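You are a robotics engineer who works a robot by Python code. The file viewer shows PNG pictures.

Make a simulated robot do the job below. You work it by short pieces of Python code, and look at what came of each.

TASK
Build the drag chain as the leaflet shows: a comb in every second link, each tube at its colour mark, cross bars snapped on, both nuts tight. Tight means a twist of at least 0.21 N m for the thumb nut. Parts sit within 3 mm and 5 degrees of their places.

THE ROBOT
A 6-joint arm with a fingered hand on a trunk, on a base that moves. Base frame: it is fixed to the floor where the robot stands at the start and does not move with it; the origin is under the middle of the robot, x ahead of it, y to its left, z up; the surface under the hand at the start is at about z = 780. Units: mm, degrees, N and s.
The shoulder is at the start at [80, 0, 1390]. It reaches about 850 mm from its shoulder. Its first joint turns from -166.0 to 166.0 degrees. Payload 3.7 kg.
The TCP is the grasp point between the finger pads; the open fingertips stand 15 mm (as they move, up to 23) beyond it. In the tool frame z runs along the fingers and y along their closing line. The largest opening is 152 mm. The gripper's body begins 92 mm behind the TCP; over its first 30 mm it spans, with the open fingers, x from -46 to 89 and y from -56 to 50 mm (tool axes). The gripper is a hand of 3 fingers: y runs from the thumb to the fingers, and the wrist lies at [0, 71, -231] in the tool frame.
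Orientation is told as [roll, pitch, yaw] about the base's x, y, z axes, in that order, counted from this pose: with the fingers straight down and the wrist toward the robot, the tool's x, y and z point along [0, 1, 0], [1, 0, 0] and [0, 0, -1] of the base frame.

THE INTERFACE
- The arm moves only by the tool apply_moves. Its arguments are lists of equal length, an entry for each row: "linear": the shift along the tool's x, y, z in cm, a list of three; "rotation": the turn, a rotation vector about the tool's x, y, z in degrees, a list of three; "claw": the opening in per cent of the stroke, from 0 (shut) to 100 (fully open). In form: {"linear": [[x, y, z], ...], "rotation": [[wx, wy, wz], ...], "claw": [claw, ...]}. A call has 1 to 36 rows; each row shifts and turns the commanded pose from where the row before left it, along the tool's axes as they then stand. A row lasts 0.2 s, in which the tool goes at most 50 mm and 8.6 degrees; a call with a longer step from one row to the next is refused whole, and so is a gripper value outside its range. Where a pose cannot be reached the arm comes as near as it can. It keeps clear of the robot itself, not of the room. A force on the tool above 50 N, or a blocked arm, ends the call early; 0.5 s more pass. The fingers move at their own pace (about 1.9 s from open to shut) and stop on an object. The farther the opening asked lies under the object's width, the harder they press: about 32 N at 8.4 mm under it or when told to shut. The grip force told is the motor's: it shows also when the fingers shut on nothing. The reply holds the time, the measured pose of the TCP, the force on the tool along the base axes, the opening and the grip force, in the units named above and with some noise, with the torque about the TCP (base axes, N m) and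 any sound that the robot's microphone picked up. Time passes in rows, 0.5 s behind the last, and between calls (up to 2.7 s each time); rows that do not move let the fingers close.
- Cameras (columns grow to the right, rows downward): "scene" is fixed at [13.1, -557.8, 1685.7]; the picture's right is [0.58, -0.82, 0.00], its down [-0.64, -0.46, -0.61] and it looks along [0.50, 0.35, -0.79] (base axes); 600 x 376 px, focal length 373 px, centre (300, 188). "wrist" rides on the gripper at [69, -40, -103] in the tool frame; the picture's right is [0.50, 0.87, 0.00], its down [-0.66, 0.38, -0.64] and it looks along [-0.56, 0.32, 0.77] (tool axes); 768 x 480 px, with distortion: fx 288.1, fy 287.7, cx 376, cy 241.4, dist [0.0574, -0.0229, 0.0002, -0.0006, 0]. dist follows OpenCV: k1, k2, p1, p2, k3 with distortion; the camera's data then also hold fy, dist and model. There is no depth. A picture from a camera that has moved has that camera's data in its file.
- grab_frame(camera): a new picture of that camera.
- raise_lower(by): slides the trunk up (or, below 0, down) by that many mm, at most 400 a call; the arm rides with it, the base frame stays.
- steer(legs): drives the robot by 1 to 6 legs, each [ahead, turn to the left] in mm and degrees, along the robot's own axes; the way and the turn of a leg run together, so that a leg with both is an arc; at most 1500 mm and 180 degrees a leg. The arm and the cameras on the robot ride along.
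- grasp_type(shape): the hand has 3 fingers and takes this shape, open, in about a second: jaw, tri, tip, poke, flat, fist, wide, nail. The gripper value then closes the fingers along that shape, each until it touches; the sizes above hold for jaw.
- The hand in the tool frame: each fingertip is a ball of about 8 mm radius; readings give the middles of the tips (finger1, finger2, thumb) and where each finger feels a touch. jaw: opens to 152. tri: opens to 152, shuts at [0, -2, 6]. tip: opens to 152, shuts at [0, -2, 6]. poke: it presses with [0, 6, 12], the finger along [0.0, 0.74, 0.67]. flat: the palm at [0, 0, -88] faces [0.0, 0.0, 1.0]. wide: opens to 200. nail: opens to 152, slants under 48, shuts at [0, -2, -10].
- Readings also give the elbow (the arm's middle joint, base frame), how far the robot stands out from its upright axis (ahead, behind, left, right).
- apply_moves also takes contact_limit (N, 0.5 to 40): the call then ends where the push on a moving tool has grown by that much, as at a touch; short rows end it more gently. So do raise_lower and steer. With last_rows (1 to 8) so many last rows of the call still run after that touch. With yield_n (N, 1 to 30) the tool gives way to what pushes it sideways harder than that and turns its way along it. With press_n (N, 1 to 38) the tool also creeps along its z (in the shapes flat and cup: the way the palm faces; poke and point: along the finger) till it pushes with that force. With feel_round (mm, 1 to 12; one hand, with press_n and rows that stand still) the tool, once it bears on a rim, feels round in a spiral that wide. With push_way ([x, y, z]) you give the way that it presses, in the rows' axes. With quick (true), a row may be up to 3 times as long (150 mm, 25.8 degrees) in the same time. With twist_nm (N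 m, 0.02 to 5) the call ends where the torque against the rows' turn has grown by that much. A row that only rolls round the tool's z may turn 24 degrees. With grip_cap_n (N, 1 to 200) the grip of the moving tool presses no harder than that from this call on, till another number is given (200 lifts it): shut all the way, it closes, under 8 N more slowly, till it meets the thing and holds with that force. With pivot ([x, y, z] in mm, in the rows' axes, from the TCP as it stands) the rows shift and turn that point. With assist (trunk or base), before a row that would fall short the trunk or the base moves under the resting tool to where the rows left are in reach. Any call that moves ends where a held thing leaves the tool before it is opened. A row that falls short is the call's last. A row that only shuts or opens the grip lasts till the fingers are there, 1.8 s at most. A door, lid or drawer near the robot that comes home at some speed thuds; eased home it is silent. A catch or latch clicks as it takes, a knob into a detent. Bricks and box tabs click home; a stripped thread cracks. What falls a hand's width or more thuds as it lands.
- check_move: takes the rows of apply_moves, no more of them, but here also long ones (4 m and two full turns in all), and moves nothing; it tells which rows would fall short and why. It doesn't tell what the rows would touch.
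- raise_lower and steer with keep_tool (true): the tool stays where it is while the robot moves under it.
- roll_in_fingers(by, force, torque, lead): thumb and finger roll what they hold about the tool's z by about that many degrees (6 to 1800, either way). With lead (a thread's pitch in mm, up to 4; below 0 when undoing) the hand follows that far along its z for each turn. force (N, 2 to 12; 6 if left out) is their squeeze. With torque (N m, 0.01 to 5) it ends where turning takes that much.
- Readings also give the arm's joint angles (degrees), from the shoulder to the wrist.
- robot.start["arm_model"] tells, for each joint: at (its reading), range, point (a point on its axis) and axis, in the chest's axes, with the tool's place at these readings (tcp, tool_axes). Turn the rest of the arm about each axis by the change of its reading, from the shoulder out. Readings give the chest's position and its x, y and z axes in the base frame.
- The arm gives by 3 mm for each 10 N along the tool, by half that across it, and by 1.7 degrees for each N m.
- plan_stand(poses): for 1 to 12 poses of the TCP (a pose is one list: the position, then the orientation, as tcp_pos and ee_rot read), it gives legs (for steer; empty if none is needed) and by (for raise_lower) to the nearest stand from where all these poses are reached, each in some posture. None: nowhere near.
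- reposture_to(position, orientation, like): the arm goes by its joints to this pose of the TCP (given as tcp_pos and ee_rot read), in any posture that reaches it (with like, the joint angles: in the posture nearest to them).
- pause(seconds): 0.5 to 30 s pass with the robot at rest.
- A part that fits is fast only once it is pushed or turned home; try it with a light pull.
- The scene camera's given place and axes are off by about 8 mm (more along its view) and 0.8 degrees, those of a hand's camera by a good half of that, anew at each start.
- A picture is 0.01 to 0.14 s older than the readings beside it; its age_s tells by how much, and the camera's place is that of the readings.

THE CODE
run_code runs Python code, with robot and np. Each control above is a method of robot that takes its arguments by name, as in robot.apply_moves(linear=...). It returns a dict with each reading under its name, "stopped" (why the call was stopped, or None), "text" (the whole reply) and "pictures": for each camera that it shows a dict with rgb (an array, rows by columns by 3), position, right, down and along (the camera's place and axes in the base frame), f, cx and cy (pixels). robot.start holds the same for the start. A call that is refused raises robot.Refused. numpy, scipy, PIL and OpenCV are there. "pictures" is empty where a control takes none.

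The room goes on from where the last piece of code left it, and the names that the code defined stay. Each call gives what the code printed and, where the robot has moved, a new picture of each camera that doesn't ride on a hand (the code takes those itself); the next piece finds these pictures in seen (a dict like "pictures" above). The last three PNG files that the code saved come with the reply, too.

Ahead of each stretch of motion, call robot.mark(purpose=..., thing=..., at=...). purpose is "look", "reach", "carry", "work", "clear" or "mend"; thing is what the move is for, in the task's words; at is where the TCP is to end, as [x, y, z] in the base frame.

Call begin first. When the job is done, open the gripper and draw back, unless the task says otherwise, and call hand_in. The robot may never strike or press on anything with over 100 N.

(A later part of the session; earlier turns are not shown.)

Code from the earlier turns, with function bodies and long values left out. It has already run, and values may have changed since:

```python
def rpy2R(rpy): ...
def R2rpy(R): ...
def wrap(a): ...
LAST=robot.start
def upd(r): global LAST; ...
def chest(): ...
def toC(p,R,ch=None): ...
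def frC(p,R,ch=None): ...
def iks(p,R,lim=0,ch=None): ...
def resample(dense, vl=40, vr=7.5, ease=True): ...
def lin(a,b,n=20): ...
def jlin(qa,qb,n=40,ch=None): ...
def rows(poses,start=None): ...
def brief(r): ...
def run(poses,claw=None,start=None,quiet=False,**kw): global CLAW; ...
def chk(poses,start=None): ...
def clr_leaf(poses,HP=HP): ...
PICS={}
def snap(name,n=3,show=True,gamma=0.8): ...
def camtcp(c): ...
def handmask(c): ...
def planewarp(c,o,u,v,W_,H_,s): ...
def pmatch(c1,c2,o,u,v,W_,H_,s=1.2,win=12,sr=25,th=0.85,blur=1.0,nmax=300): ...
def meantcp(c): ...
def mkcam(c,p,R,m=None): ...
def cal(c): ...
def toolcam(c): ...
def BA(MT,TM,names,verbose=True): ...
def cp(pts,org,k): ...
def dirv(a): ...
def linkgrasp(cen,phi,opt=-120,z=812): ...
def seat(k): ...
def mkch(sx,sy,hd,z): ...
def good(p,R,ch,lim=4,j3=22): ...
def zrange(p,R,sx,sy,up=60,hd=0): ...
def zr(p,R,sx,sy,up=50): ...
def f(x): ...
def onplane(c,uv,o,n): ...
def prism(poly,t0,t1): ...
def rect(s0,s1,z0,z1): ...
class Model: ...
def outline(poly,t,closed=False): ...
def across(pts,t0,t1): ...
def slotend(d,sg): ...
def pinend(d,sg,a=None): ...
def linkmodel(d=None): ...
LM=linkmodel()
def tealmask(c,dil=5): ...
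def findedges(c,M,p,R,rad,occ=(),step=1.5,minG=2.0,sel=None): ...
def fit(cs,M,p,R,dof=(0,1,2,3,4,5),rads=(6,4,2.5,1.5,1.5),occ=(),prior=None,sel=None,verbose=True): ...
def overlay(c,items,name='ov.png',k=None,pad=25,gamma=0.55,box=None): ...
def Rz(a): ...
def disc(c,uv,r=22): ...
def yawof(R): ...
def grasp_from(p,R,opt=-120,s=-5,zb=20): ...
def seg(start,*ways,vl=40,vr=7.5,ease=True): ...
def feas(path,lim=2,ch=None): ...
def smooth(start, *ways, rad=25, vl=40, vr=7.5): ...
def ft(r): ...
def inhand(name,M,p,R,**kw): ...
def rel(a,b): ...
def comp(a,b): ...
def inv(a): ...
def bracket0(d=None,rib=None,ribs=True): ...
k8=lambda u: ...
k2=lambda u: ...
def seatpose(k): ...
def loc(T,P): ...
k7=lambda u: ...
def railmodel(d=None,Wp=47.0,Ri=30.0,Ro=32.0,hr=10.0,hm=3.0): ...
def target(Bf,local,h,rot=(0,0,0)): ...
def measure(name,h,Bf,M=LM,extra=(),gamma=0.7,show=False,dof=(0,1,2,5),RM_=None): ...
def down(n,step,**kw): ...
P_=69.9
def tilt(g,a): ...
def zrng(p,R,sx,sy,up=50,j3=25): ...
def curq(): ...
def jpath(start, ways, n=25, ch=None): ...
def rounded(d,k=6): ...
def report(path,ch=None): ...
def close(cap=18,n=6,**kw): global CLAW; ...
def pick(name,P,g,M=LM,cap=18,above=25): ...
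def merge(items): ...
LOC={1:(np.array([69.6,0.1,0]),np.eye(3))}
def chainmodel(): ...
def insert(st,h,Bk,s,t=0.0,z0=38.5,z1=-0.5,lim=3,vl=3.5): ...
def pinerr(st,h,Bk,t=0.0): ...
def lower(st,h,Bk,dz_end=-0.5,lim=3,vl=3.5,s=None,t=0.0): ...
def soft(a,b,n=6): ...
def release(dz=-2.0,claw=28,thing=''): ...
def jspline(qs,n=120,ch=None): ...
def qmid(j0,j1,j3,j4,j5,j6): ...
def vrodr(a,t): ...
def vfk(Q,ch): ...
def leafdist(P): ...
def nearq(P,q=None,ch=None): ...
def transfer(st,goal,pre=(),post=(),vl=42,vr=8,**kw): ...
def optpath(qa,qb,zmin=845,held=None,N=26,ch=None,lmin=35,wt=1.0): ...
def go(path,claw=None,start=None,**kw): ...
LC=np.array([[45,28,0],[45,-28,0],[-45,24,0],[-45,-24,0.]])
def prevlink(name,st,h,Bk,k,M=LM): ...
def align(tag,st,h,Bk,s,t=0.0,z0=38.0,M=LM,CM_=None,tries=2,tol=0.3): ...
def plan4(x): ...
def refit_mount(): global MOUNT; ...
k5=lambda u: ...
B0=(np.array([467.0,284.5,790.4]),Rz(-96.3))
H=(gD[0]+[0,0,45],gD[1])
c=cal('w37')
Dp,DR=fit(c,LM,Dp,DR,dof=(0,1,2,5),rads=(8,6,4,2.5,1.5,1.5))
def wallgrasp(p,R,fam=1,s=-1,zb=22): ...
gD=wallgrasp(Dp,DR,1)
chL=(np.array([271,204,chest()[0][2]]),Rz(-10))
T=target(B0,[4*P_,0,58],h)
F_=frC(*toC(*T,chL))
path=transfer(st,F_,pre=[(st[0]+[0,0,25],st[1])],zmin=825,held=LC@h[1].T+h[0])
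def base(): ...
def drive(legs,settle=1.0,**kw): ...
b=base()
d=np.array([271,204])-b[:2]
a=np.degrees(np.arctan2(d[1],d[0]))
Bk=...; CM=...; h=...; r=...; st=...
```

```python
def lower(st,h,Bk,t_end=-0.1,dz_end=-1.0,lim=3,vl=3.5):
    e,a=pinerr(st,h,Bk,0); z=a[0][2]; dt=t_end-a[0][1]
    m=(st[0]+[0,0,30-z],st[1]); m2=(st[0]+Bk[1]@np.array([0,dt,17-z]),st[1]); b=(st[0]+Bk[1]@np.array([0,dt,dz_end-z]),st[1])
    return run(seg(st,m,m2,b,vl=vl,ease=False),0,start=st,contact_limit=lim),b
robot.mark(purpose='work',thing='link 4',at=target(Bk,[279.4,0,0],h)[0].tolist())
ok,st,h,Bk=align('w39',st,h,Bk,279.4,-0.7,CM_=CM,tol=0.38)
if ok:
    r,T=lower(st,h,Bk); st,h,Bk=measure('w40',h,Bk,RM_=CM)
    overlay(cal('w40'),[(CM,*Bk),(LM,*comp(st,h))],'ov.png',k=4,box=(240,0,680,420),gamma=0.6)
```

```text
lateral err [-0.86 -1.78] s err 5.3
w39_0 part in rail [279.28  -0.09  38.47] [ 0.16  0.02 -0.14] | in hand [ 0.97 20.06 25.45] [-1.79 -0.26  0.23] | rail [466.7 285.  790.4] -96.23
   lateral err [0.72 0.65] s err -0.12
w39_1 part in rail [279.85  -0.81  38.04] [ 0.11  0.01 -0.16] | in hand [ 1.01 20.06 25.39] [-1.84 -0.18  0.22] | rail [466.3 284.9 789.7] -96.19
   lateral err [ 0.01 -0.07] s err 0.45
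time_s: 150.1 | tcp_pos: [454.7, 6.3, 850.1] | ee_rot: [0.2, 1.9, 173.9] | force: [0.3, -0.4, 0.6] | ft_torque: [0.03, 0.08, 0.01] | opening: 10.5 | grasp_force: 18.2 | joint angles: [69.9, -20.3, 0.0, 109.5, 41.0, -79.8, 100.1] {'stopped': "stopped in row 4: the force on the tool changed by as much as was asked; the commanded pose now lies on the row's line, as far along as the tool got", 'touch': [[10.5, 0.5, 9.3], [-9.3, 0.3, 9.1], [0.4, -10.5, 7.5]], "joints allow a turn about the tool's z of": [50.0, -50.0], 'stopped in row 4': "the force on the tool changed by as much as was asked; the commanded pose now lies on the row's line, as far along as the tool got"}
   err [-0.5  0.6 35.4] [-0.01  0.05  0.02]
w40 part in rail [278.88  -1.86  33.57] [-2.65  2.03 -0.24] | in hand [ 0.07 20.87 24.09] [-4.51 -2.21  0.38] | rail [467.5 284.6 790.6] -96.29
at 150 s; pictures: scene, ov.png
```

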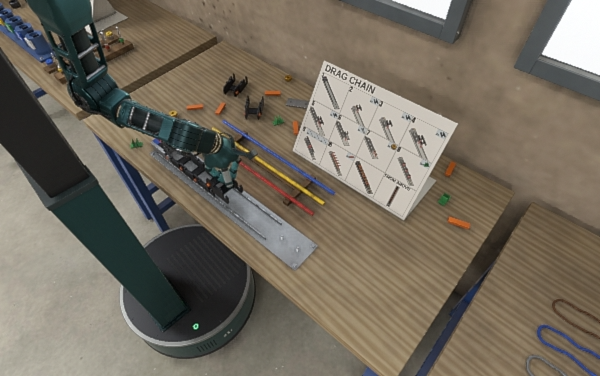

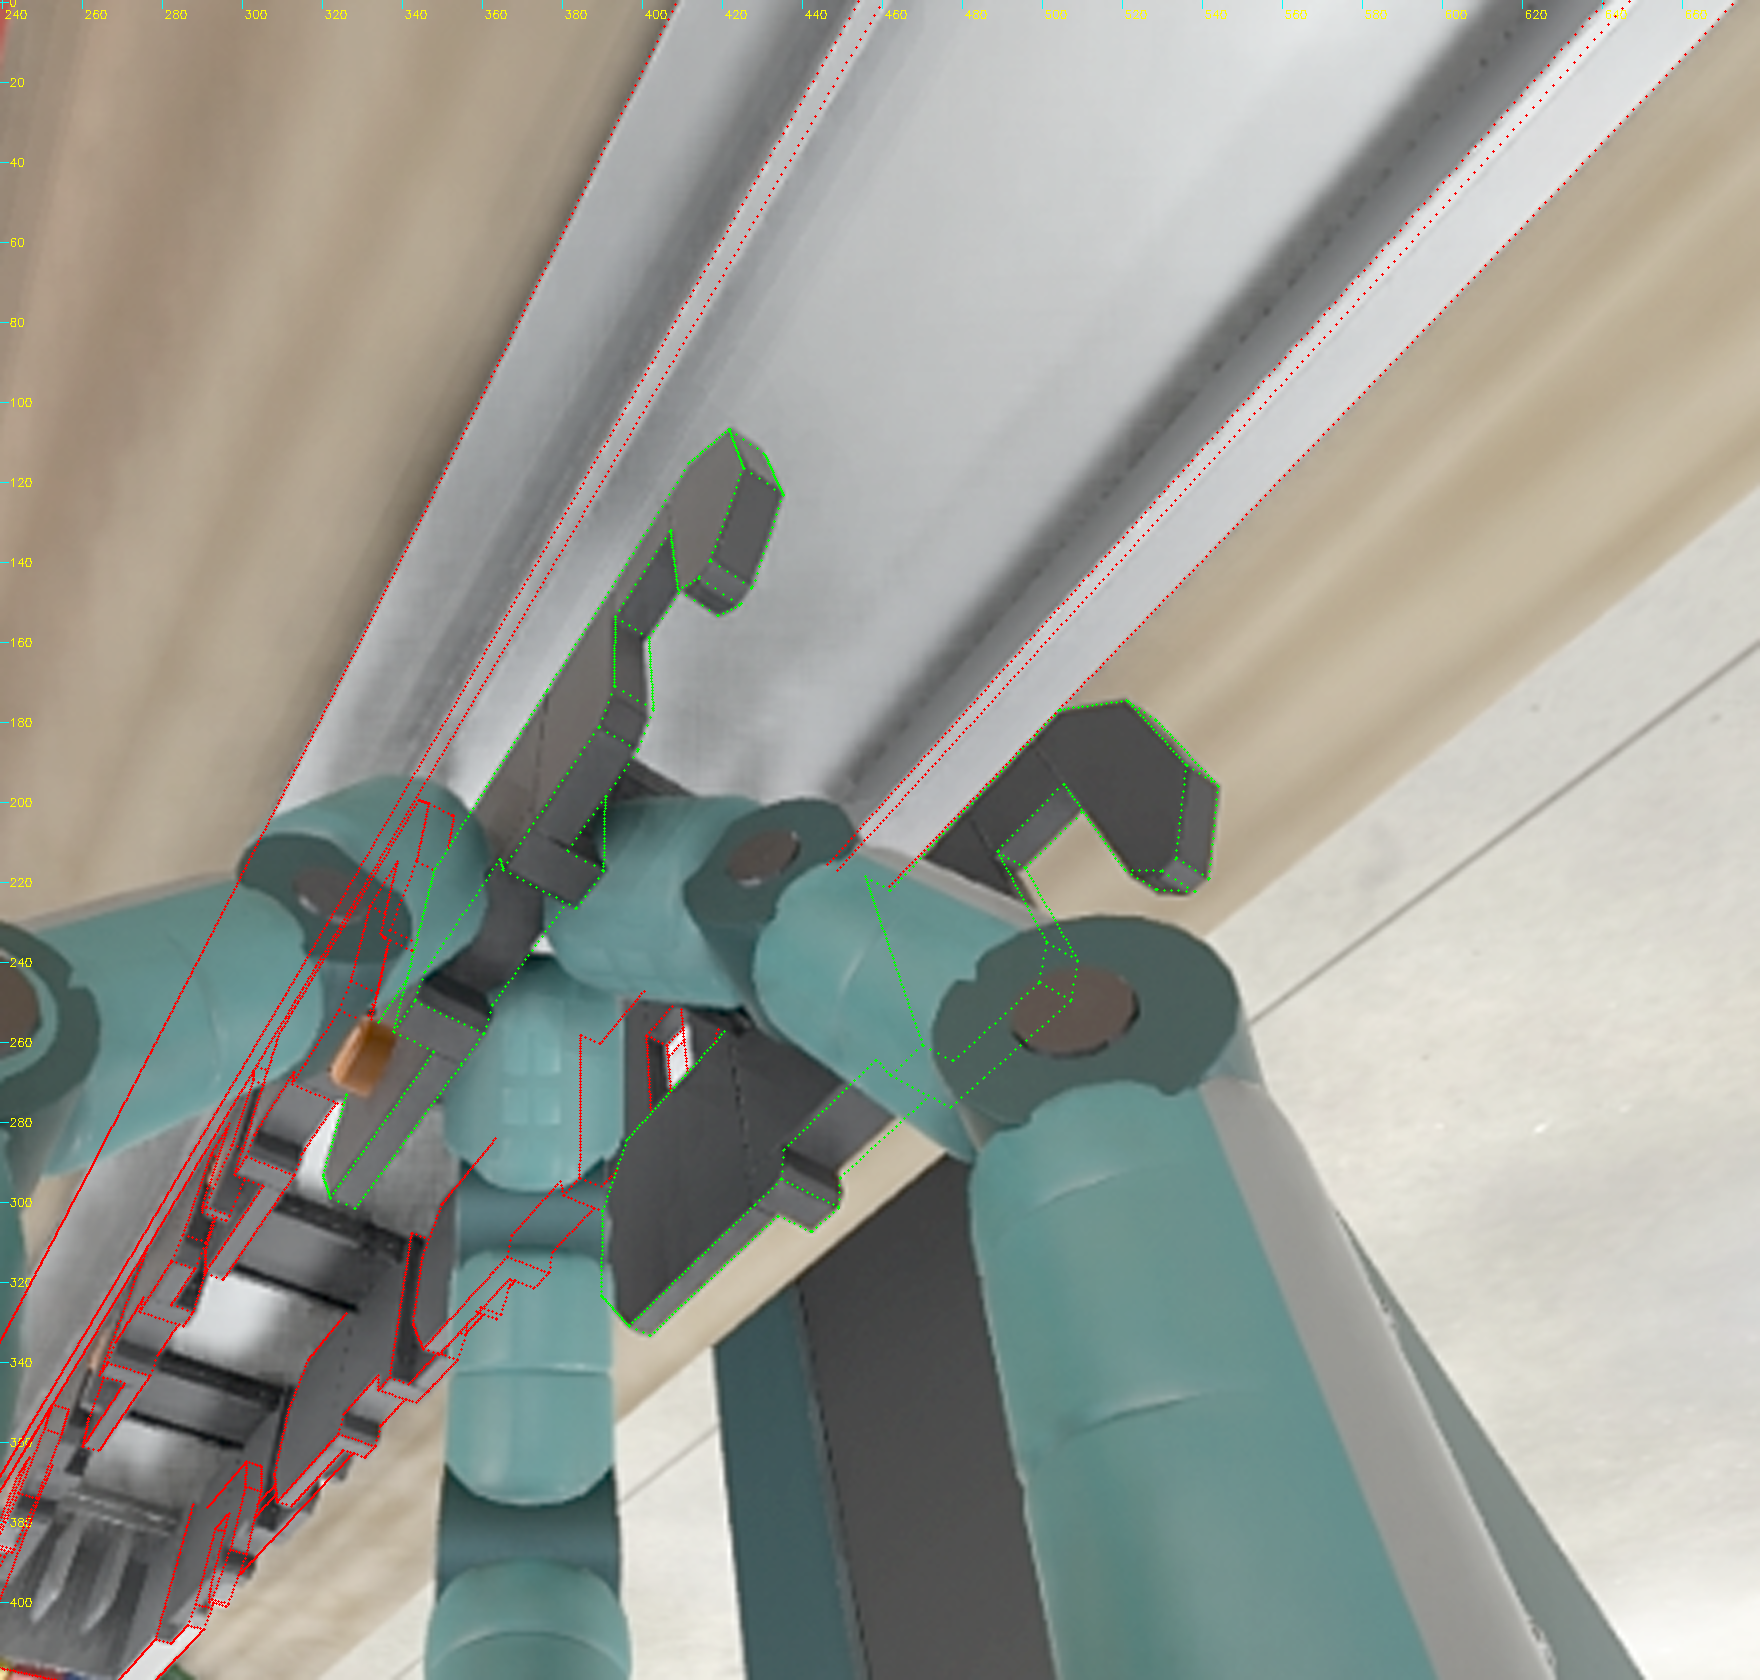

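```python
robot.mark(purpose='mend',thing='link 4',at=T[0].tolist())
b=(st[0]+Bk[1]@np.array([0,1.3,0.0]),st[1]); b2=(b[0]+[0,0,-2.5],b[1])
r=run(soft(st,b,4)+soft(b,b2,3),0,start=st,contact_limit=3)
st,h,Bk=measure('w41',h,Bk,RM_=CM); e=prevlink('w41',st,h,Bk,3)
```

```text
time_s: 151.9 | tcp_pos: [455.0, 6.3, 845.7] | ee_rot: [0.2, 2.0, 173.9] | force: [0.0, 0.4, -0.6] | ft_torque: [-0.01, -0.03, 0.03] | opening: 10.6 | grasp_force: 17.7 | joint angles: [69.8, -20.3, 0.0, 108.7, 41.1, -79.0, 99.7] {'touch': [[9.2, -0.1, 6.3], [-9.4, -0.3, 8.1], [-0.8, -9.2, 7.2]], "joints allow a turn about the tool's z of": [50.0, -60.0]}
   err [-1.4  0.8 -0.7] [-0.03 -0.13  0.09]
w41 part in rail [279.43  -0.32  29.1 ] [-0.67  1.13 -0.24] | in hand [ 0.42 20.24 24.91] [-2.62 -1.33  0.31] | rail [466.2 285.5 790.3] -96.18
fit n [169] of [169] rms 0.24 p [443.14  77.27 790.26] rpy [  0.     0.   -96.37] sd [0.26 0.13 0.22]
fit n [1151] of [1319] rms 0.3 p [466.29 285.66 790.24] rpy [  0.     0.   -96.19] sd [0.38 0.09 0.12 0.02]
prev link [209.46  -0.48   0.  ] [ 0.    0.   -0.19] slot at [244.46  -0.6    0.  ] | rail only [-0.21  0.11 -0.02]
at 152 s; pictures: scene, ov.png
```

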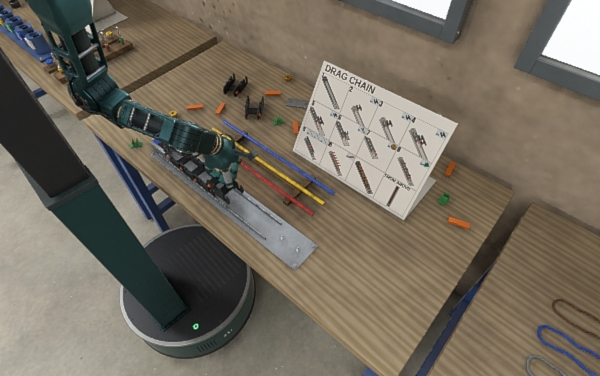

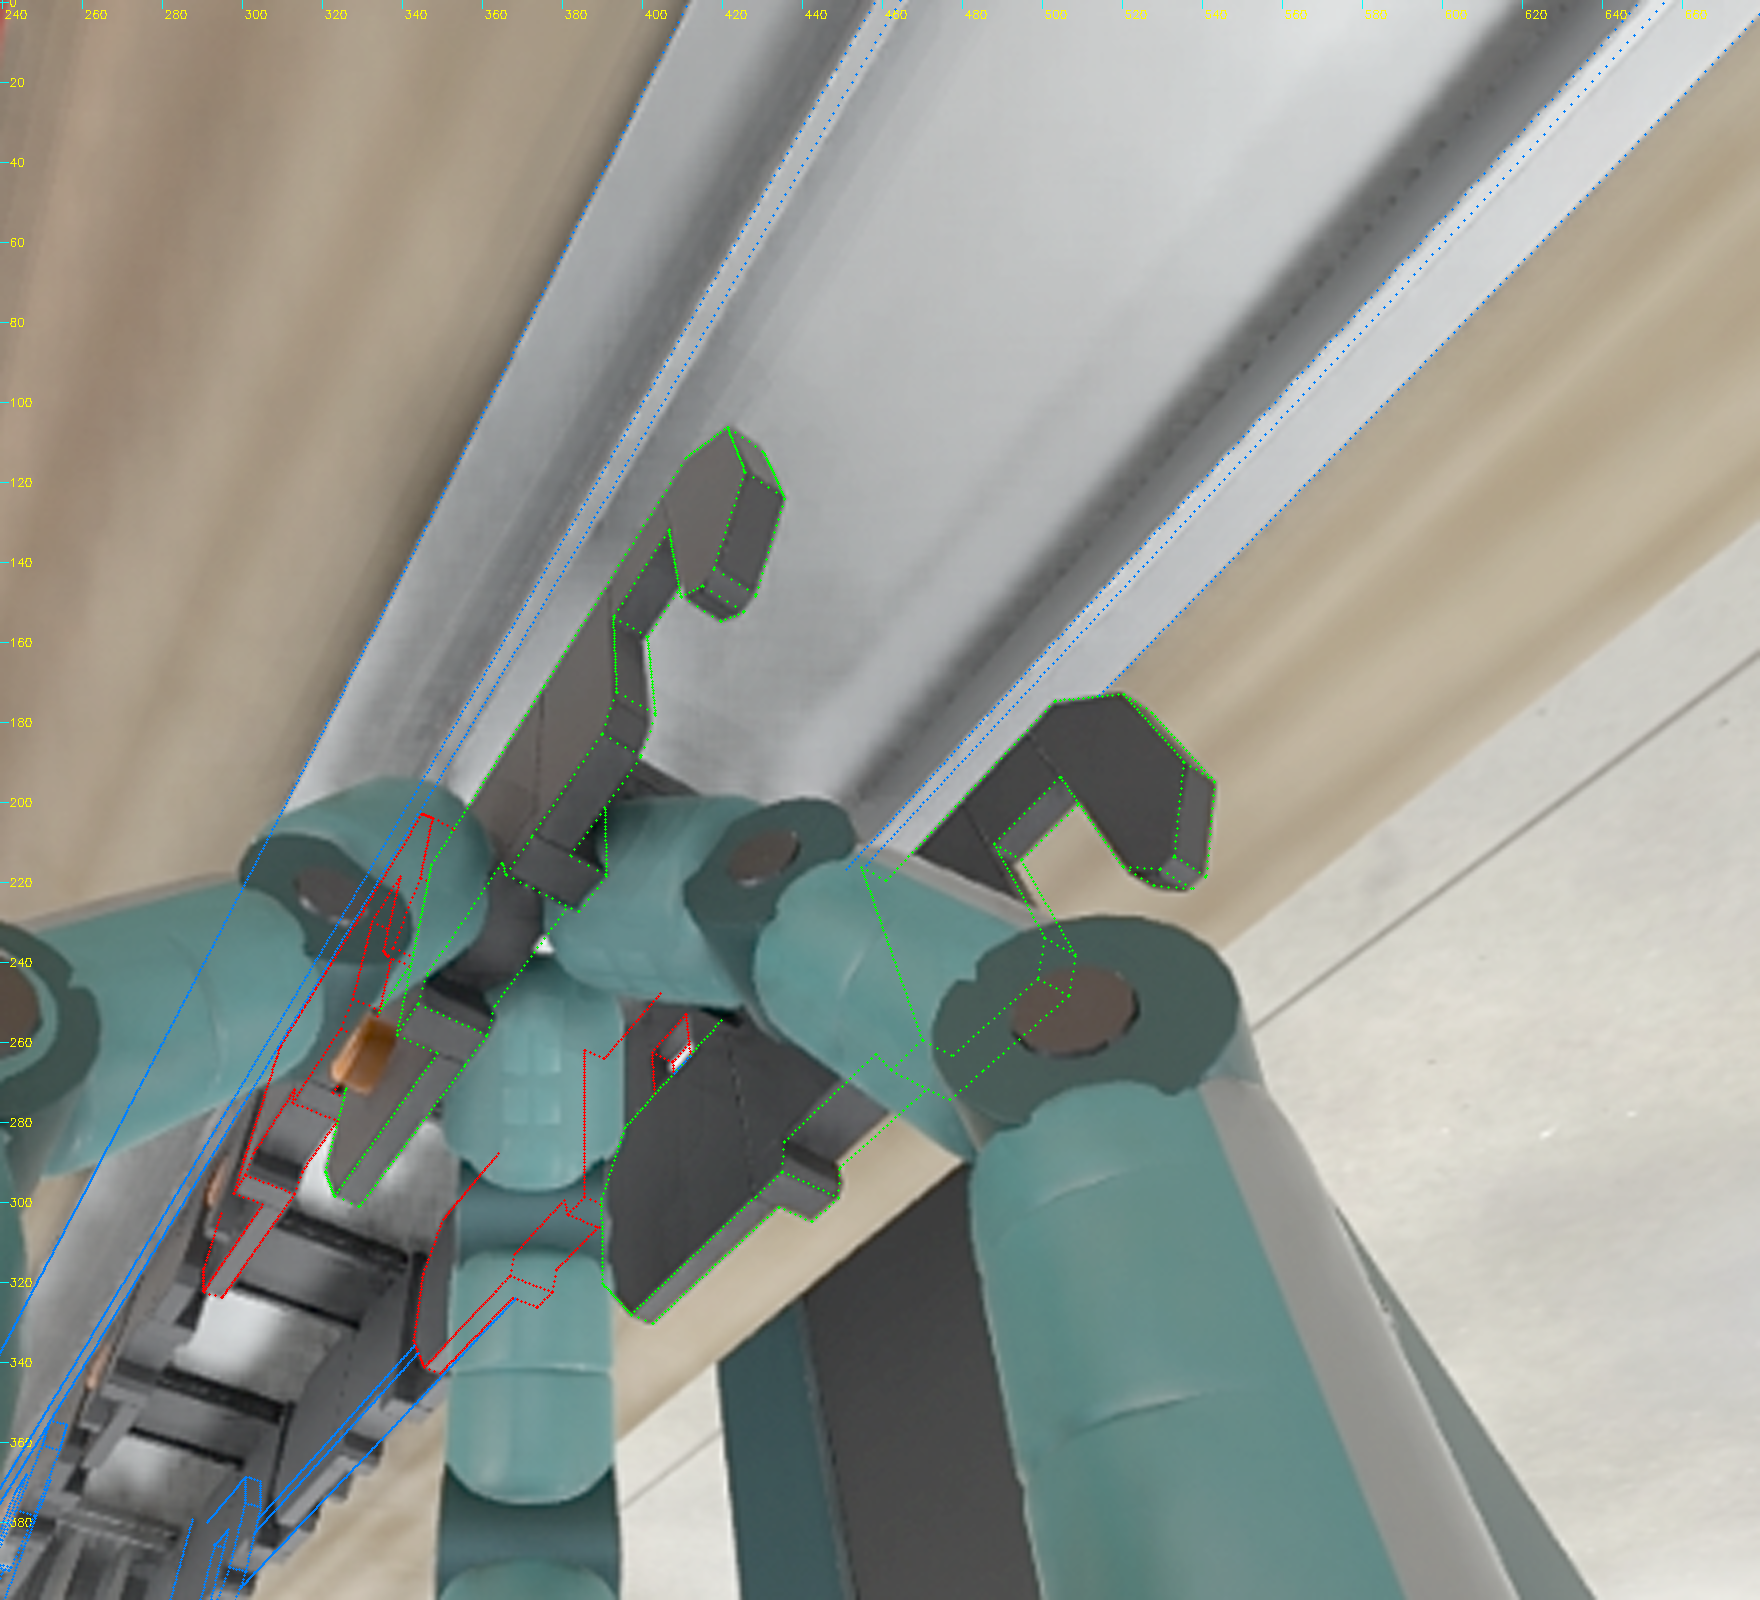

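```python
robot.mark(purpose='work',thing='link 4',at=T[0].tolist())
m=target(Bk,[279.4,0,14],h); T=target(Bk,[279.4,0,-1],h)
r=run(seg(st,m,T,vl=3.2,ease=False),0,start=st,contact_limit=3)
st,h,Bk=measure('w42',h,Bk,RM_=CM)
Bp,BR=fit(cal('w1'),LM,[785,172,787.8],Rz(30),dof=(0,1,5),rads=(8,5,3,2,1.5))
Ap,AR=fit(cal('w1'),LM,[845,318,787.8],Rz(13),dof=(0,1,5),rads=(8,5,3,2,1.5))
overlay(cal('w1'),[(LM,Bp,BR),(LM,Ap,AR)],'ov.png')
sh=chest()[0]+chest()[1]@np.array([80,0,0]); print(sh)
for a in (0,8,15): print(a,' '.join(n+':'+zrng(*tilt(wallgrasp(p,R,1),a),*sh[:2]) for n,(p,R) in dict(B=(Bp,BR),A=(Ap,AR)).items()),'|',' '.join(str(k)+':'+zrng(*tilt(wallgrasp(*seatpose(k),1),a),*sh[:2]) for k in (5,6)))
```

```text
time_s: 154.4 | tcp_pos: [455.5, 6.4, 816.3] | ee_rot: [1.4, 2.2, 174.4] | force: [0.1, 0.1, -0.8] | ft_torque: [-0.05, -0.01, 0.02] | opening: 10.6 | grasp_force: 18.0 | joint angles: [69.8, -19.9, 0.0, 101.8, 42.5, -73.8, 94.0] {'touch': [[8.5, -1.1, 6.8], [-8.7, -0.5, 8.5], [0.2, -8.5, 7.0]], "joints allow a turn about the tool's z of": [50.0, -70.0]}
   err [ 0.3 -0.3  1.3] [-0.02  0.42  0.23]
w42 part in rail [279.72   0.47   0.75] [ 0.04 -0.44  0.3 ] | in hand [ 0.72 19.84 24.67] [-2.16 -0.86  0.28] | rail [466.5 284.7 790. ] -96.22
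fit n [623] of [644] rms 0.27 p [781.46 178.44 787.8 ] rpy [ 0.    0.   29.87] sd [0.17 0.16 0.22]
fit n [518] of [562] rms 0.26 p [842.72 319.46 787.8 ] rpy [ 0.    0.   13.83] sd [0.43 0.11 0.17]
[ 352.58   188.904 1449.   ]
0 B:R1420-1440 A:R1250-1370 | 5:R1310-1480 6:R1310-1480
8 B:R1420-1460 A:R1230-1410 | 5:R1280-1480 6:R1280-1480
15 B:R1400-1480 A:R1210-1440 | 5:R1280-1480 6:R1250-1480
at 154 s; pictures: scene, ov.png
```

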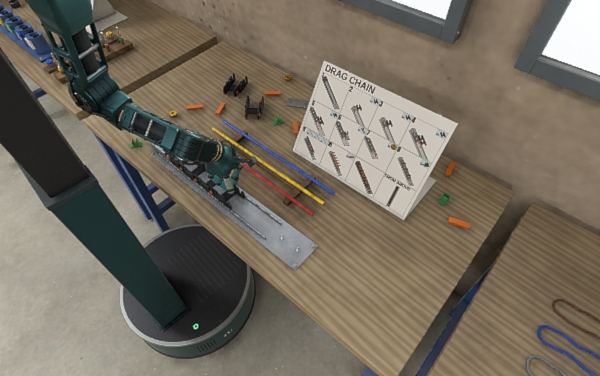

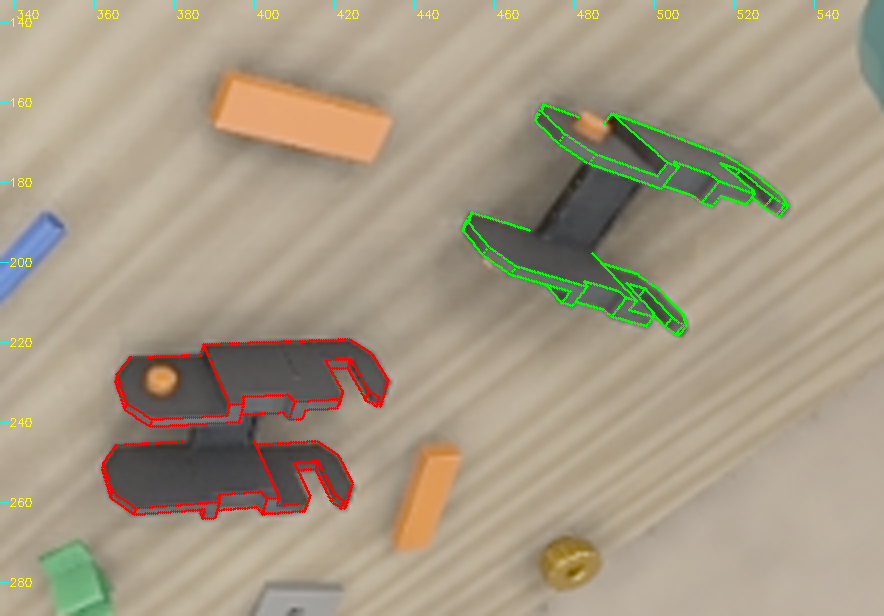

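```python
def letgo(st,Bk,d=(0,0,-1.5),claw=28,thing=''):
    T=(st[0]+Bk[1]@np.array(d,float),st[1])
    if np.linalg.norm(d)>0: r=run(soft(st,T,2),0,start=st,quiet=True); print('force',r['force'])
    robot.mark(purpose='clear',thing=thing,at=(T[0]+[0,0,40]).tolist())
    run([T],claw,start=T,quiet=True); return T
st=letgo(st,Bk,(0,-0.7,-1.5),thing='link 4')
LOC[4]=(np.array([279.6,0.2,0]),np.eye(3)); LOC[3]=(np.array([209.4,-0.3,0]),np.eye(3))
gB=tilt(wallgrasp(Bp,BR,1),8); H=(gB[0]+[0,0,43],gB[1])
path=transfer(st,H,pre=[(st[0]+[0,0,32],st[1])],zmin=842)
robot.mark(purpose='reach',thing='link 5',at=gB[0].tolist())
r=go(path,30,st)
c=snap('w43',4,gamma=0.7); c=cal('w43')
Bp,BR=fit(c,LM,Bp,BR,dof=(0,1,2,5),rads=(10,6,4,2.5,1.5,1.5)); overlay(c,[(LM,Bp,BR)],'ov.png')
```

```text
force [-0.1, 0.7, 6.6]
low z [827, 845, 853, 855, 855, 854, 852, 850, 849, 848, 847, 847, 847, 847, 844] leaf 122.0 wall 191.0 elbow z 1106.0 tilt 8.0 q [  -2.  -21.   57.   35. -105.   49.] [ 70.  25. 112.  46. -78.  98.]
rows 19 feasible True
time_s: 161.4 | tcp_pos: [771.8, 194.7, 859.8] | ee_rot: [8.1, 0.0, -60.2] | force: [0.1, -0.2, 0.2] | ft_torque: [0.0, -0.01, 0.01] | opening: 44.8 | grasp_force: 0.0 | joint angles: [-2.4, 25.2, 0.0, 57.7, 35.5, -103.1, 49.8] {"joints allow a turn about the tool's z of": [110.0, -230.0]}
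   err [0.3 0.9 1.5] [ 0.05 -0.09 -0.07]
fit n [497] of [513] rms 0.23 p [780.02 178.52 788.2 ] rpy [ 0.    0.   30.07] sd [0.08 0.09 0.26 0.08]
at 161 s; pictures: scene, w43.png, ov.png
```

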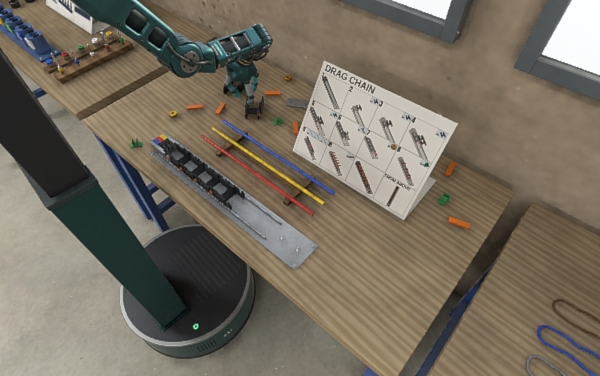

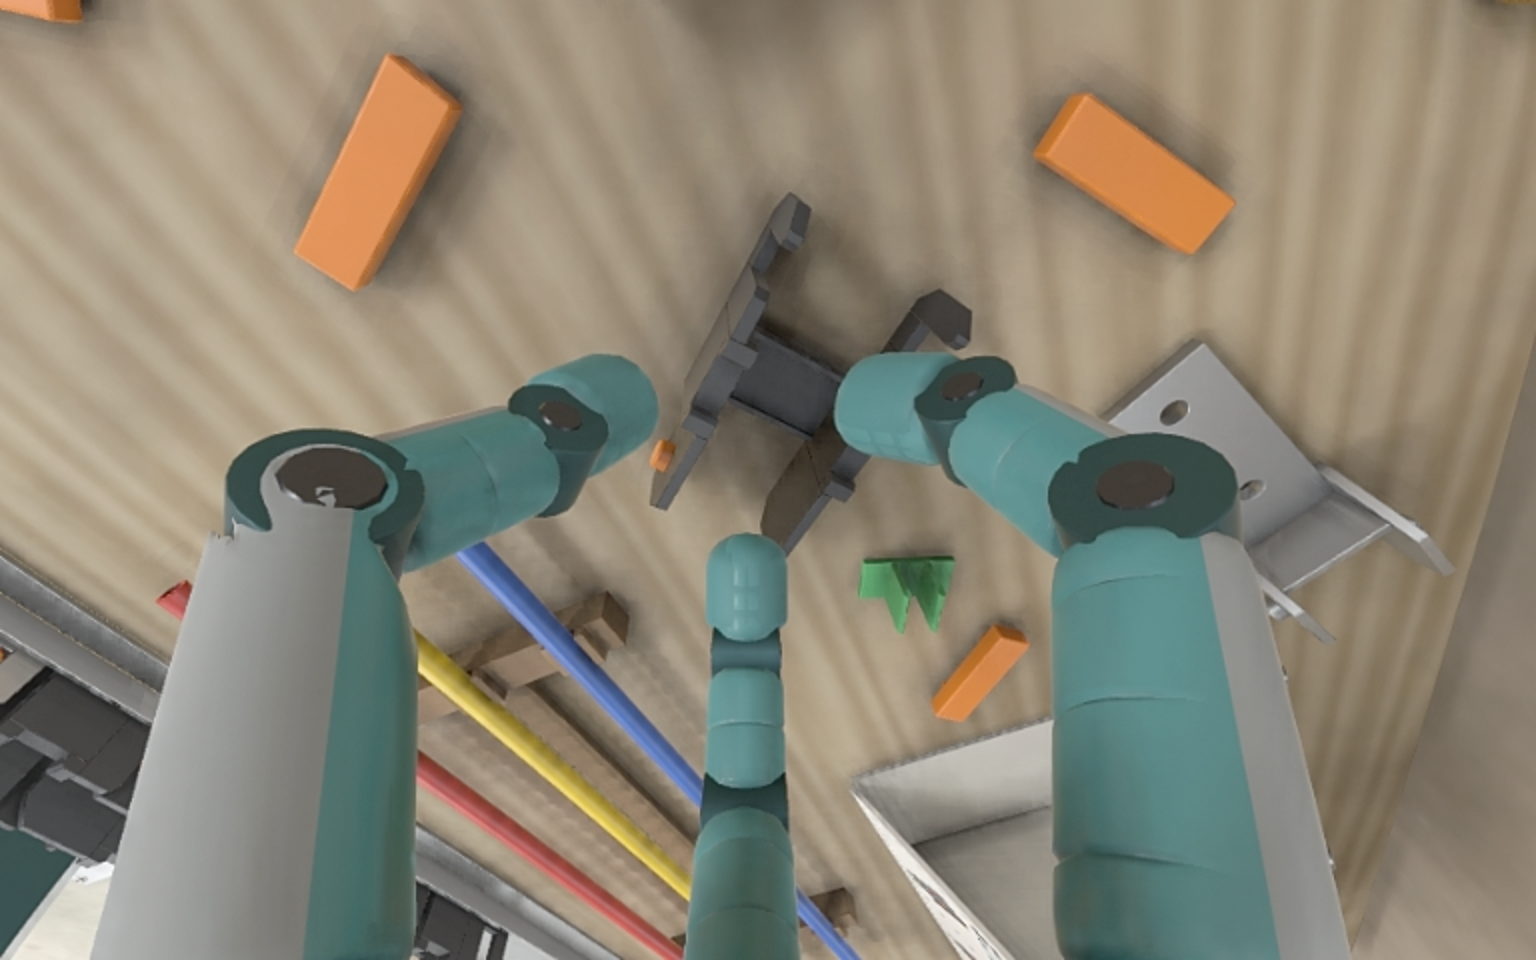

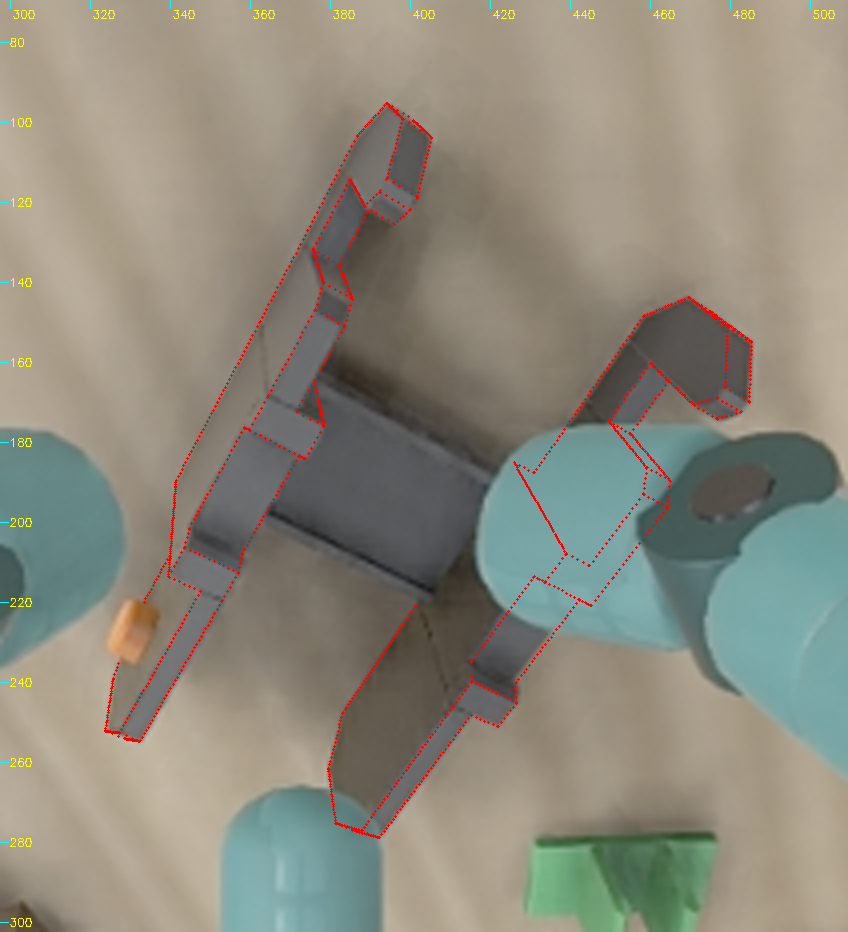

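```python
gB=tilt(wallgrasp(Bp,BR,1),8)
h,st=pick('w43',(Bp,BR),gB)
if LAST['grasp_force']>10:
    T=target(B0,[349.5,0.5,42],h)
    path=transfer(st,T,pre=[(st[0]+[0,0,28],st[1])],zmin=838,held=LC@h[1].T+h[0])
    robot.mark(purpose='carry',thing='link 5',at=(T[0]-[0,0,42]).tolist())
    r=go(path,0,st)
    CM=chainmodel(); st,h,Bk=measure('w44',h,B0,RM_=CM); e=prevlink('w44',st,h,Bk,4)
```

```text
time_s: 162.5 | tcp_pos: [770.0, 193.3, 814.8] | ee_rot: [8.0, 0.1, -59.7] | force: [-0.7, 0.6, -0.2] | ft_torque: [-0.01, 0.04, -0.03] | opening: 44.8 | grasp_force: 0.2 | joint angles: [-2.3, 29.7, 0.0, 39.3, 34.2, -92.2, 41.4] {"joints allow a turn about the tool's z of": [110.0, -230.0]}
   err [ 0.  -0.6 -0.9] [0.09 0.05 0.23]
time_s: 165.2 | tcp_pos: [770.2, 193.2, 815.0] | ee_rot: [8.0, 0.1, -59.7] | force: [-0.7, 0.4, -0.5] | ft_torque: [-0.02, -0.02, 0.03] | opening: 11.4 | grasp_force: 18.0 | joint angles: [-2.3, 29.7, 0.0, 39.4, 34.2, -92.2, 41.4] {'mean force': [-0.03, -0.03, 0.2], 'touch': [[7.4, -0.9, 7.6], [-7.3, -0.4, 5.8], [-0.2, -10.6, 6.8]], "joints allow a turn about the tool's z of": [110.0, -230.0]}
  tips [[8.3, 4.9, 2.8], [-7.6, 4.7, 2.9], [0.2, -14.6, 6.9]] touch [[7.4, -0.9, 7.6], [-7.3, -0.4, 5.8], [-0.2, -10.6, 6.8]] grip 18.0 open 11.4
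fit n [436] of [449] rms 0.27 p [-1.93 19.28 26.28] rpy [177.9   -7.79  -0.45] sd [0.1  0.09 0.17 0.17 0.22 0.08]
shift [ 0.91  0.98 -1.09] [-2.16 -0.21  0.44]
low z [815, 835, 845, 847, 847, 845, 843, 842, 841, 841, 842, 843, 843, 843, 840] leaf 79.0 wall 191.0 elbow z 1106.0 tilt 8.0 q [  -2.  -14.   51.   35. -106.   46.] [ 73.  27. 107.  45. -78.  96.]
rows 19 feasible True
time_s: 169.5 | tcp_pos: [446.5, -61.4, 860.3] | ee_rot: [7.7, 2.5, 173.1] | force: [0.2, 1.1, -1.0] | ft_torque: [0.01, 0.0, 0.03] | opening: 12.9 | grasp_force: 17.7 | joint angles: [73.5, -14.6, 0.0, 107.0, 40.9, -78.2, 95.3] {'touch': [[8.1, -1.2, 7.3], [-8.1, -1.6, 5.3], [-0.1, -9.7, 6.3]], "joints allow a turn about the tool's z of": [50.0, -60.0]}
   err [-1.   2.1  0.9] [ 0.04 -0.35 -0.15]
w44 part in rail [348.82  -0.84  42.  ] [1.51 0.75 0.12] | in hand [-2.03 19.1  26.57] [-1.   -8.45 -0.78] | rail [467.5 284.4 790.3] -96.34
fit n [166] of [170] rms 0.25 p [436.87   6.83 790.29] rpy [  0.     0.   -96.14] sd [0.21 0.14 0.23]
fit n [1195] of [1296] rms 0.3 p [467.39 284.44 790.37] rpy [  0.     0.   -96.32] sd [0.45 0.1  0.15 0.02]
prev link [279.3    0.17   0.  ] [0.   0.   0.19] slot at [314.3    0.29   0.  ] | rail only [ 0.01 -0.14  0.08]
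at 170 s; pictures: scene, ov.png
```

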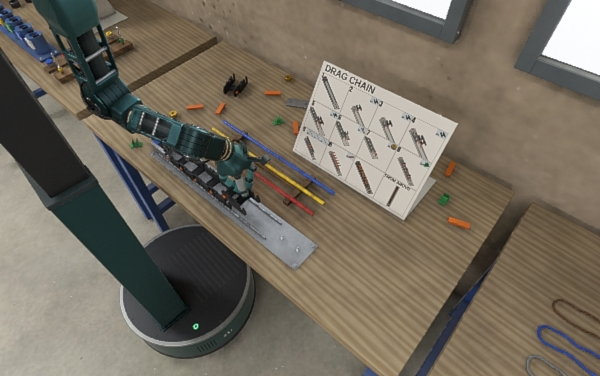

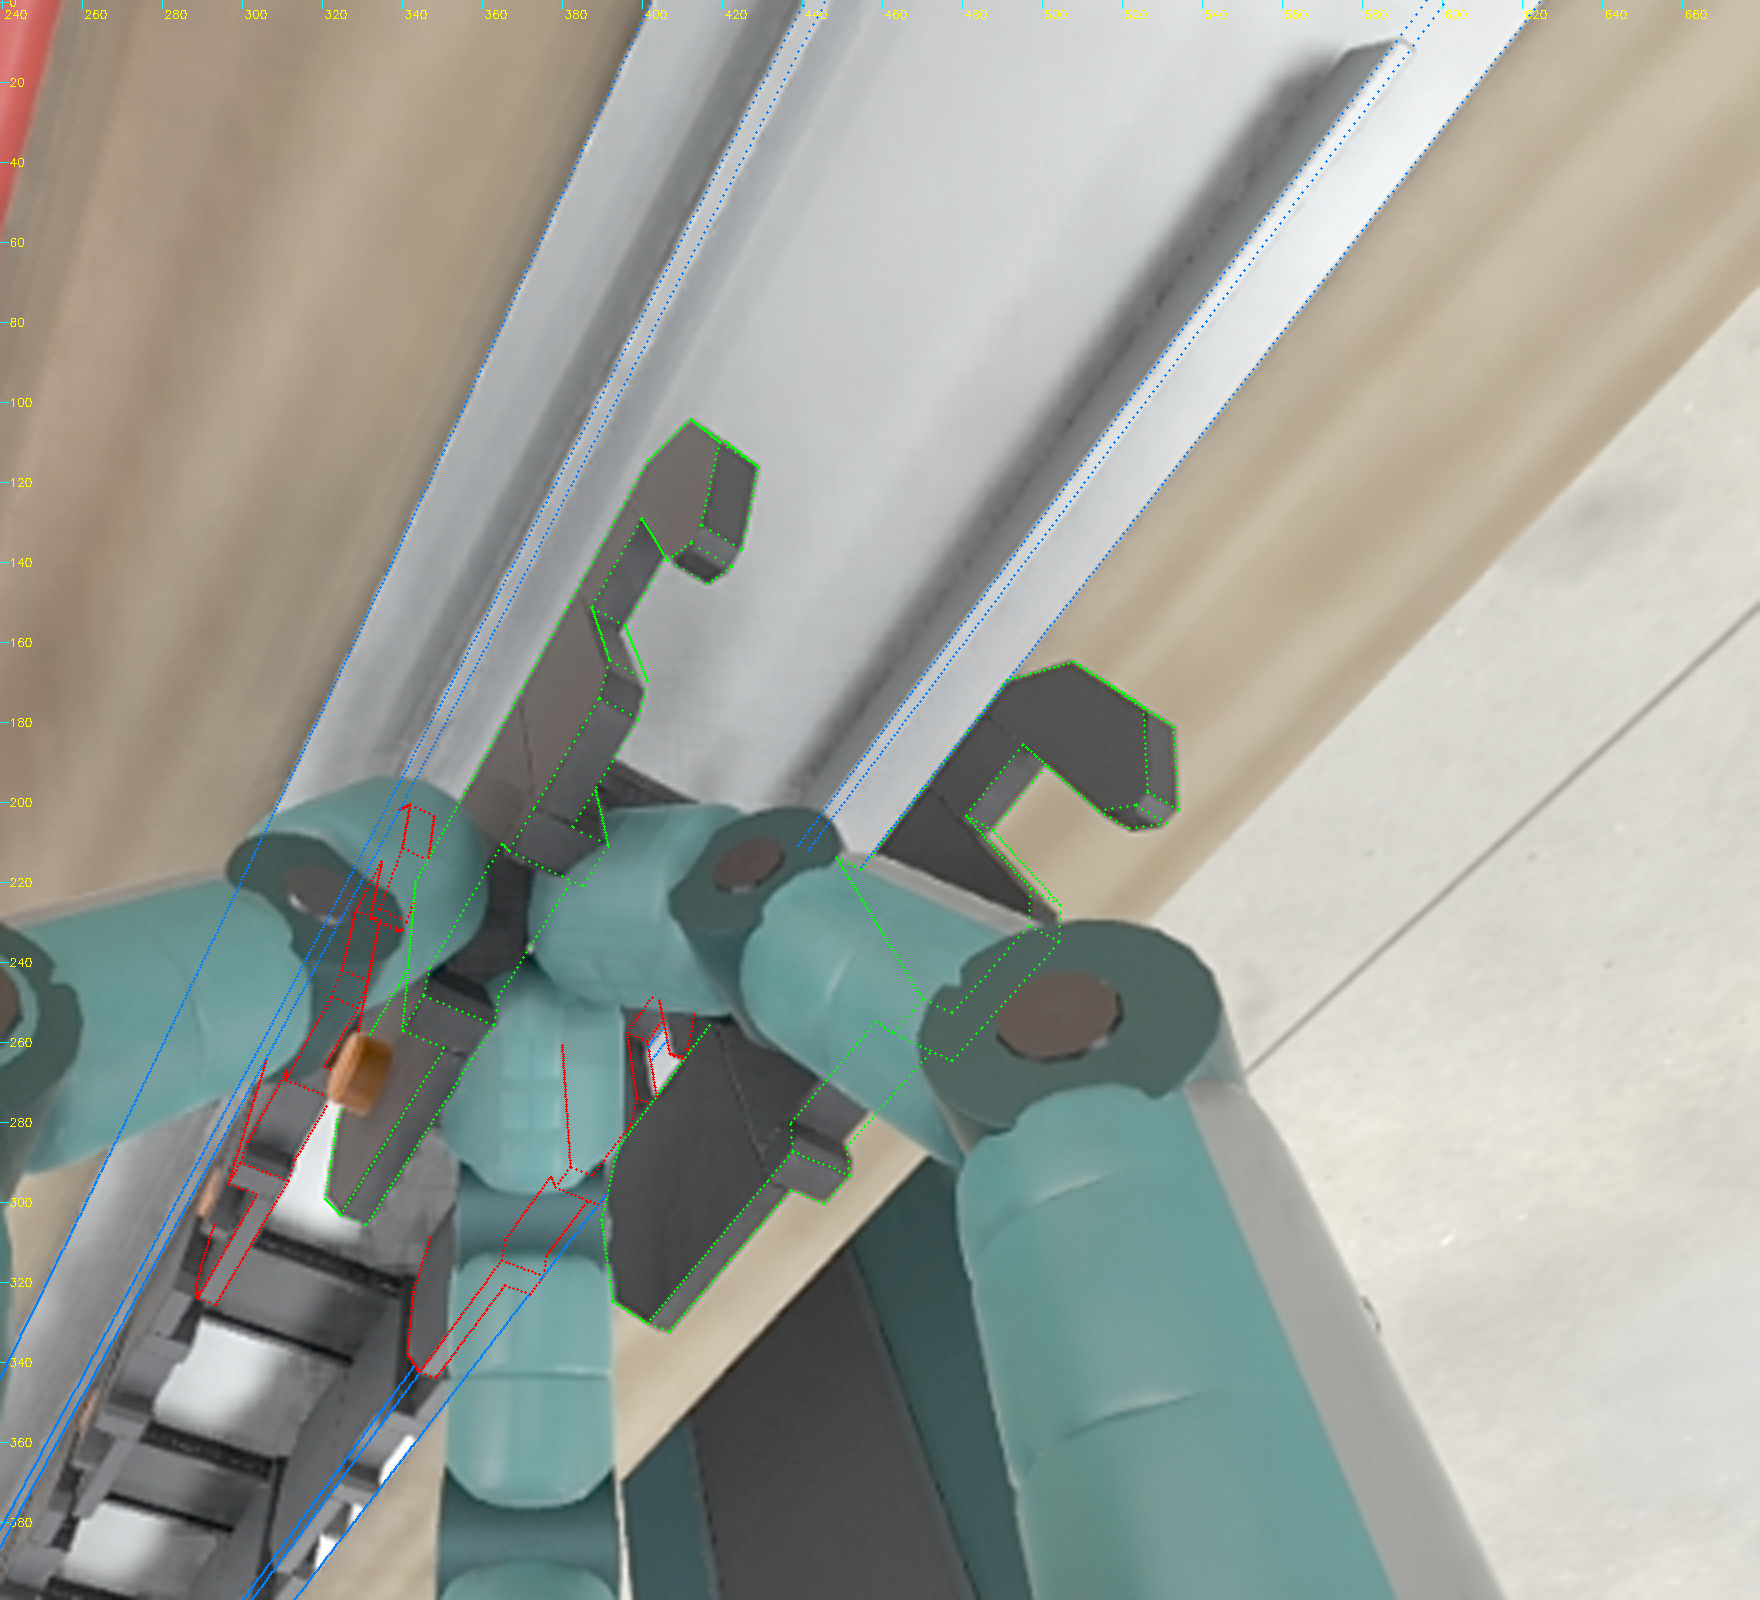

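```python
robot.mark(purpose='work',thing='link 5',at=target(Bk,[349.5,0,0],h)[0].tolist())
ok,st,h,Bk=align('w45',st,h,Bk,349.4,0.55,CM_=CM,tol=0.3)
if ok:
    r,T=lower(st,h,Bk,t_end=0.1); st,h,Bk=measure('w46',h,Bk,RM_=CM)
```

```text
lateral err [-1.49 -1.43] s err -0.58
w45_0 part in rail [349.62   1.13  37.59] [ 0.14 -0.25  0.25] | in hand [-2.08 19.09 26.58] [-0.91 -8.61 -0.84] | rail [467.6 285.8 790.1] -96.32
   lateral err [0.39 0.51] s err 0.22
w45_1 part in rail [349.76   1.11  37.36] [ 0.14 -0.33  0.22] | in hand [-2.07 19.08 26.57] [-0.92 -8.53 -0.82] | rail [467.5 285.8 790.1] -96.31
   lateral err [0.4 0.5] s err 0.36
at 173 s; pictures: scene
```

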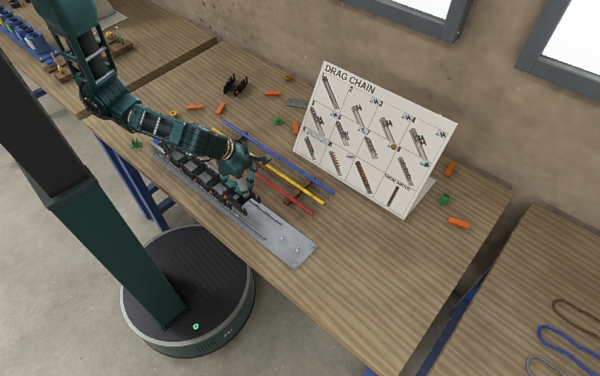

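```python
b=(st[0]+Bk[1]@np.array([-0.2,-0.4,-1.0]),st[1])
e_,a=pinerr(st,h,Bk,0); z=a[0][2]-1
m=(b[0]+[0,0,30-z],b[1]); m2=(b[0]+Bk[1]@np.array([0,-0.6,17-z]),b[1]); T=(b[0]+Bk[1]@np.array([0,-0.6,-1-z]),b[1])
r=run(soft(st,b,2)+seg(b,m,m2,T,vl=3.5,ease=False),0,start=st,contact_limit=3)
st,h,Bk=measure('w46',h,Bk,RM_=CM)
```

```text
time_s: 176.3 | tcp_pos: [447.1, -61.7, 815.4] | ee_rot: [8.9, 1.1, 173.2] | force: [-0.1, 0.6, 0.3] | ft_torque: [0.01, 0.03, 0.02] | opening: 13.3 | grasp_force: 17.8 | joint angles: [71.4, -13.9, 0.0, 97.2, 40.8, -69.4, 90.2] {'stopped': "stopped in row 13: the force on the tool changed by as much as was asked; the commanded pose now lies on the row's line, as far along as the tool got", 'touch': [[8.1, -1.5, 7.1], [-8.4, -1.0, 5.6], [-0.1, -9.5, 5.8]], "joints allow a turn about the tool's z of": [50.0, -90.0], 'stopped in row 13': "the force on the tool changed by as much as was asked; the commanded pose now lies on the row's line, as far along as the tool got"}
   err [-0.8  0.1 -0.6] [-0.05  0.03  0.03]
w46 part in rail [349.75  -0.61   0.15] [-0.08 -0.14  0.24] | in hand [-2.15 19.28 26.31] [-1.14 -8.64 -0.89] | rail [466.8 285.8 788.7] -96.23
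at 176 s; pictures: scene
```

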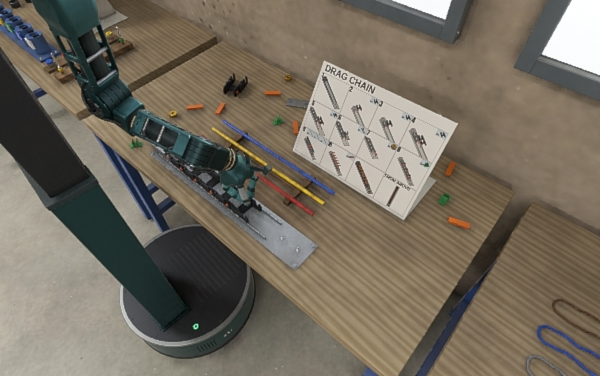

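```python
st=letgo(st,Bk,(0,0,0),thing='link 5')
LOC[5]=(np.array([349.7,-0.3,0]),np.eye(3))
gA=tilt(wallgrasp(Ap,AR,1),6); H=(gA[0]+[0,0,43+75],gA[1])
path=transfer(st,H,pre=[(st[0]+[0,0,32],st[1])],zmin=845)
robot.mark(purpose='reach',thing='link 6',at=gA[0].tolist())
r=go(path,30,st)
def trunk(by,**kw):
    r=upd(robot.raise_lower(by=float(by),**kw)); 
    if r['stopped']: print(r['text'])
    r=upd(robot.pause(seconds=0.5)); brief(r); print('chest z',r['chest position'][2]); return r
trunk(-75)
c=snap('w47',4,gamma=0.7); c=cal('w47')
Ap,AR=fit(c,LM,Ap,AR,dof=(0,1,2,5),rads=(10,6,4,2.5,1.5,1.5)); overlay(c,[(LM,Ap,AR)],'ov.png')
```

```text
low z [825, 843, 852, 856, 859, 860, 861, 863, 865, 868, 872, 878, 885, 893, 902] leaf 119.0 wall 135.0 elbow z 1106.0 tilt 9.0 q [-21. -15.  58.  40. -92.  84.] [ 71.  34. 110.  44. -74. 100.]
rows 18 feasible True
time_s: 181.8 | tcp_pos: [838.1, 335.8, 934.6] | ee_rot: [5.7, 0.4, -76.5] | force: [-0.6, -0.3, 0.8] | ft_torque: [-0.02, 0.02, 0.02] | opening: 46.2 | grasp_force: 0.0 | joint angles: [-20.6, 34.6, 0.0, 57.9, 40.7, -90.7, 84.3] {"joints allow a turn about the tool's z of": [80.0, -50.0]}
   err [ 0.7 -1.2  1.3] [ 0.32  0.39 -0.33]
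time_s: 183.7 | tcp_pos: [838.1, 336.5, 859.6] | ee_rot: [5.8, 0.4, -76.6] | force: [0.6, -0.7, -0.4] | ft_torque: [0.0, -0.03, 0.01] | opening: 46.2 | grasp_force: 0.1 | joint angles: [-20.5, 34.6, 0.0, 58.0, 40.7, -90.7, 84.3] {'mean force': [0.06, -0.11, -0.1]}
chest z 1373.2
fit n [503] of [518] rms 0.24 p [841.82 320.89 787.21] rpy [ 0.    0.   13.72] sd [0.1  0.08 0.27 0.08]
at 184 s; pictures: scene, w47.png, ov.png
```

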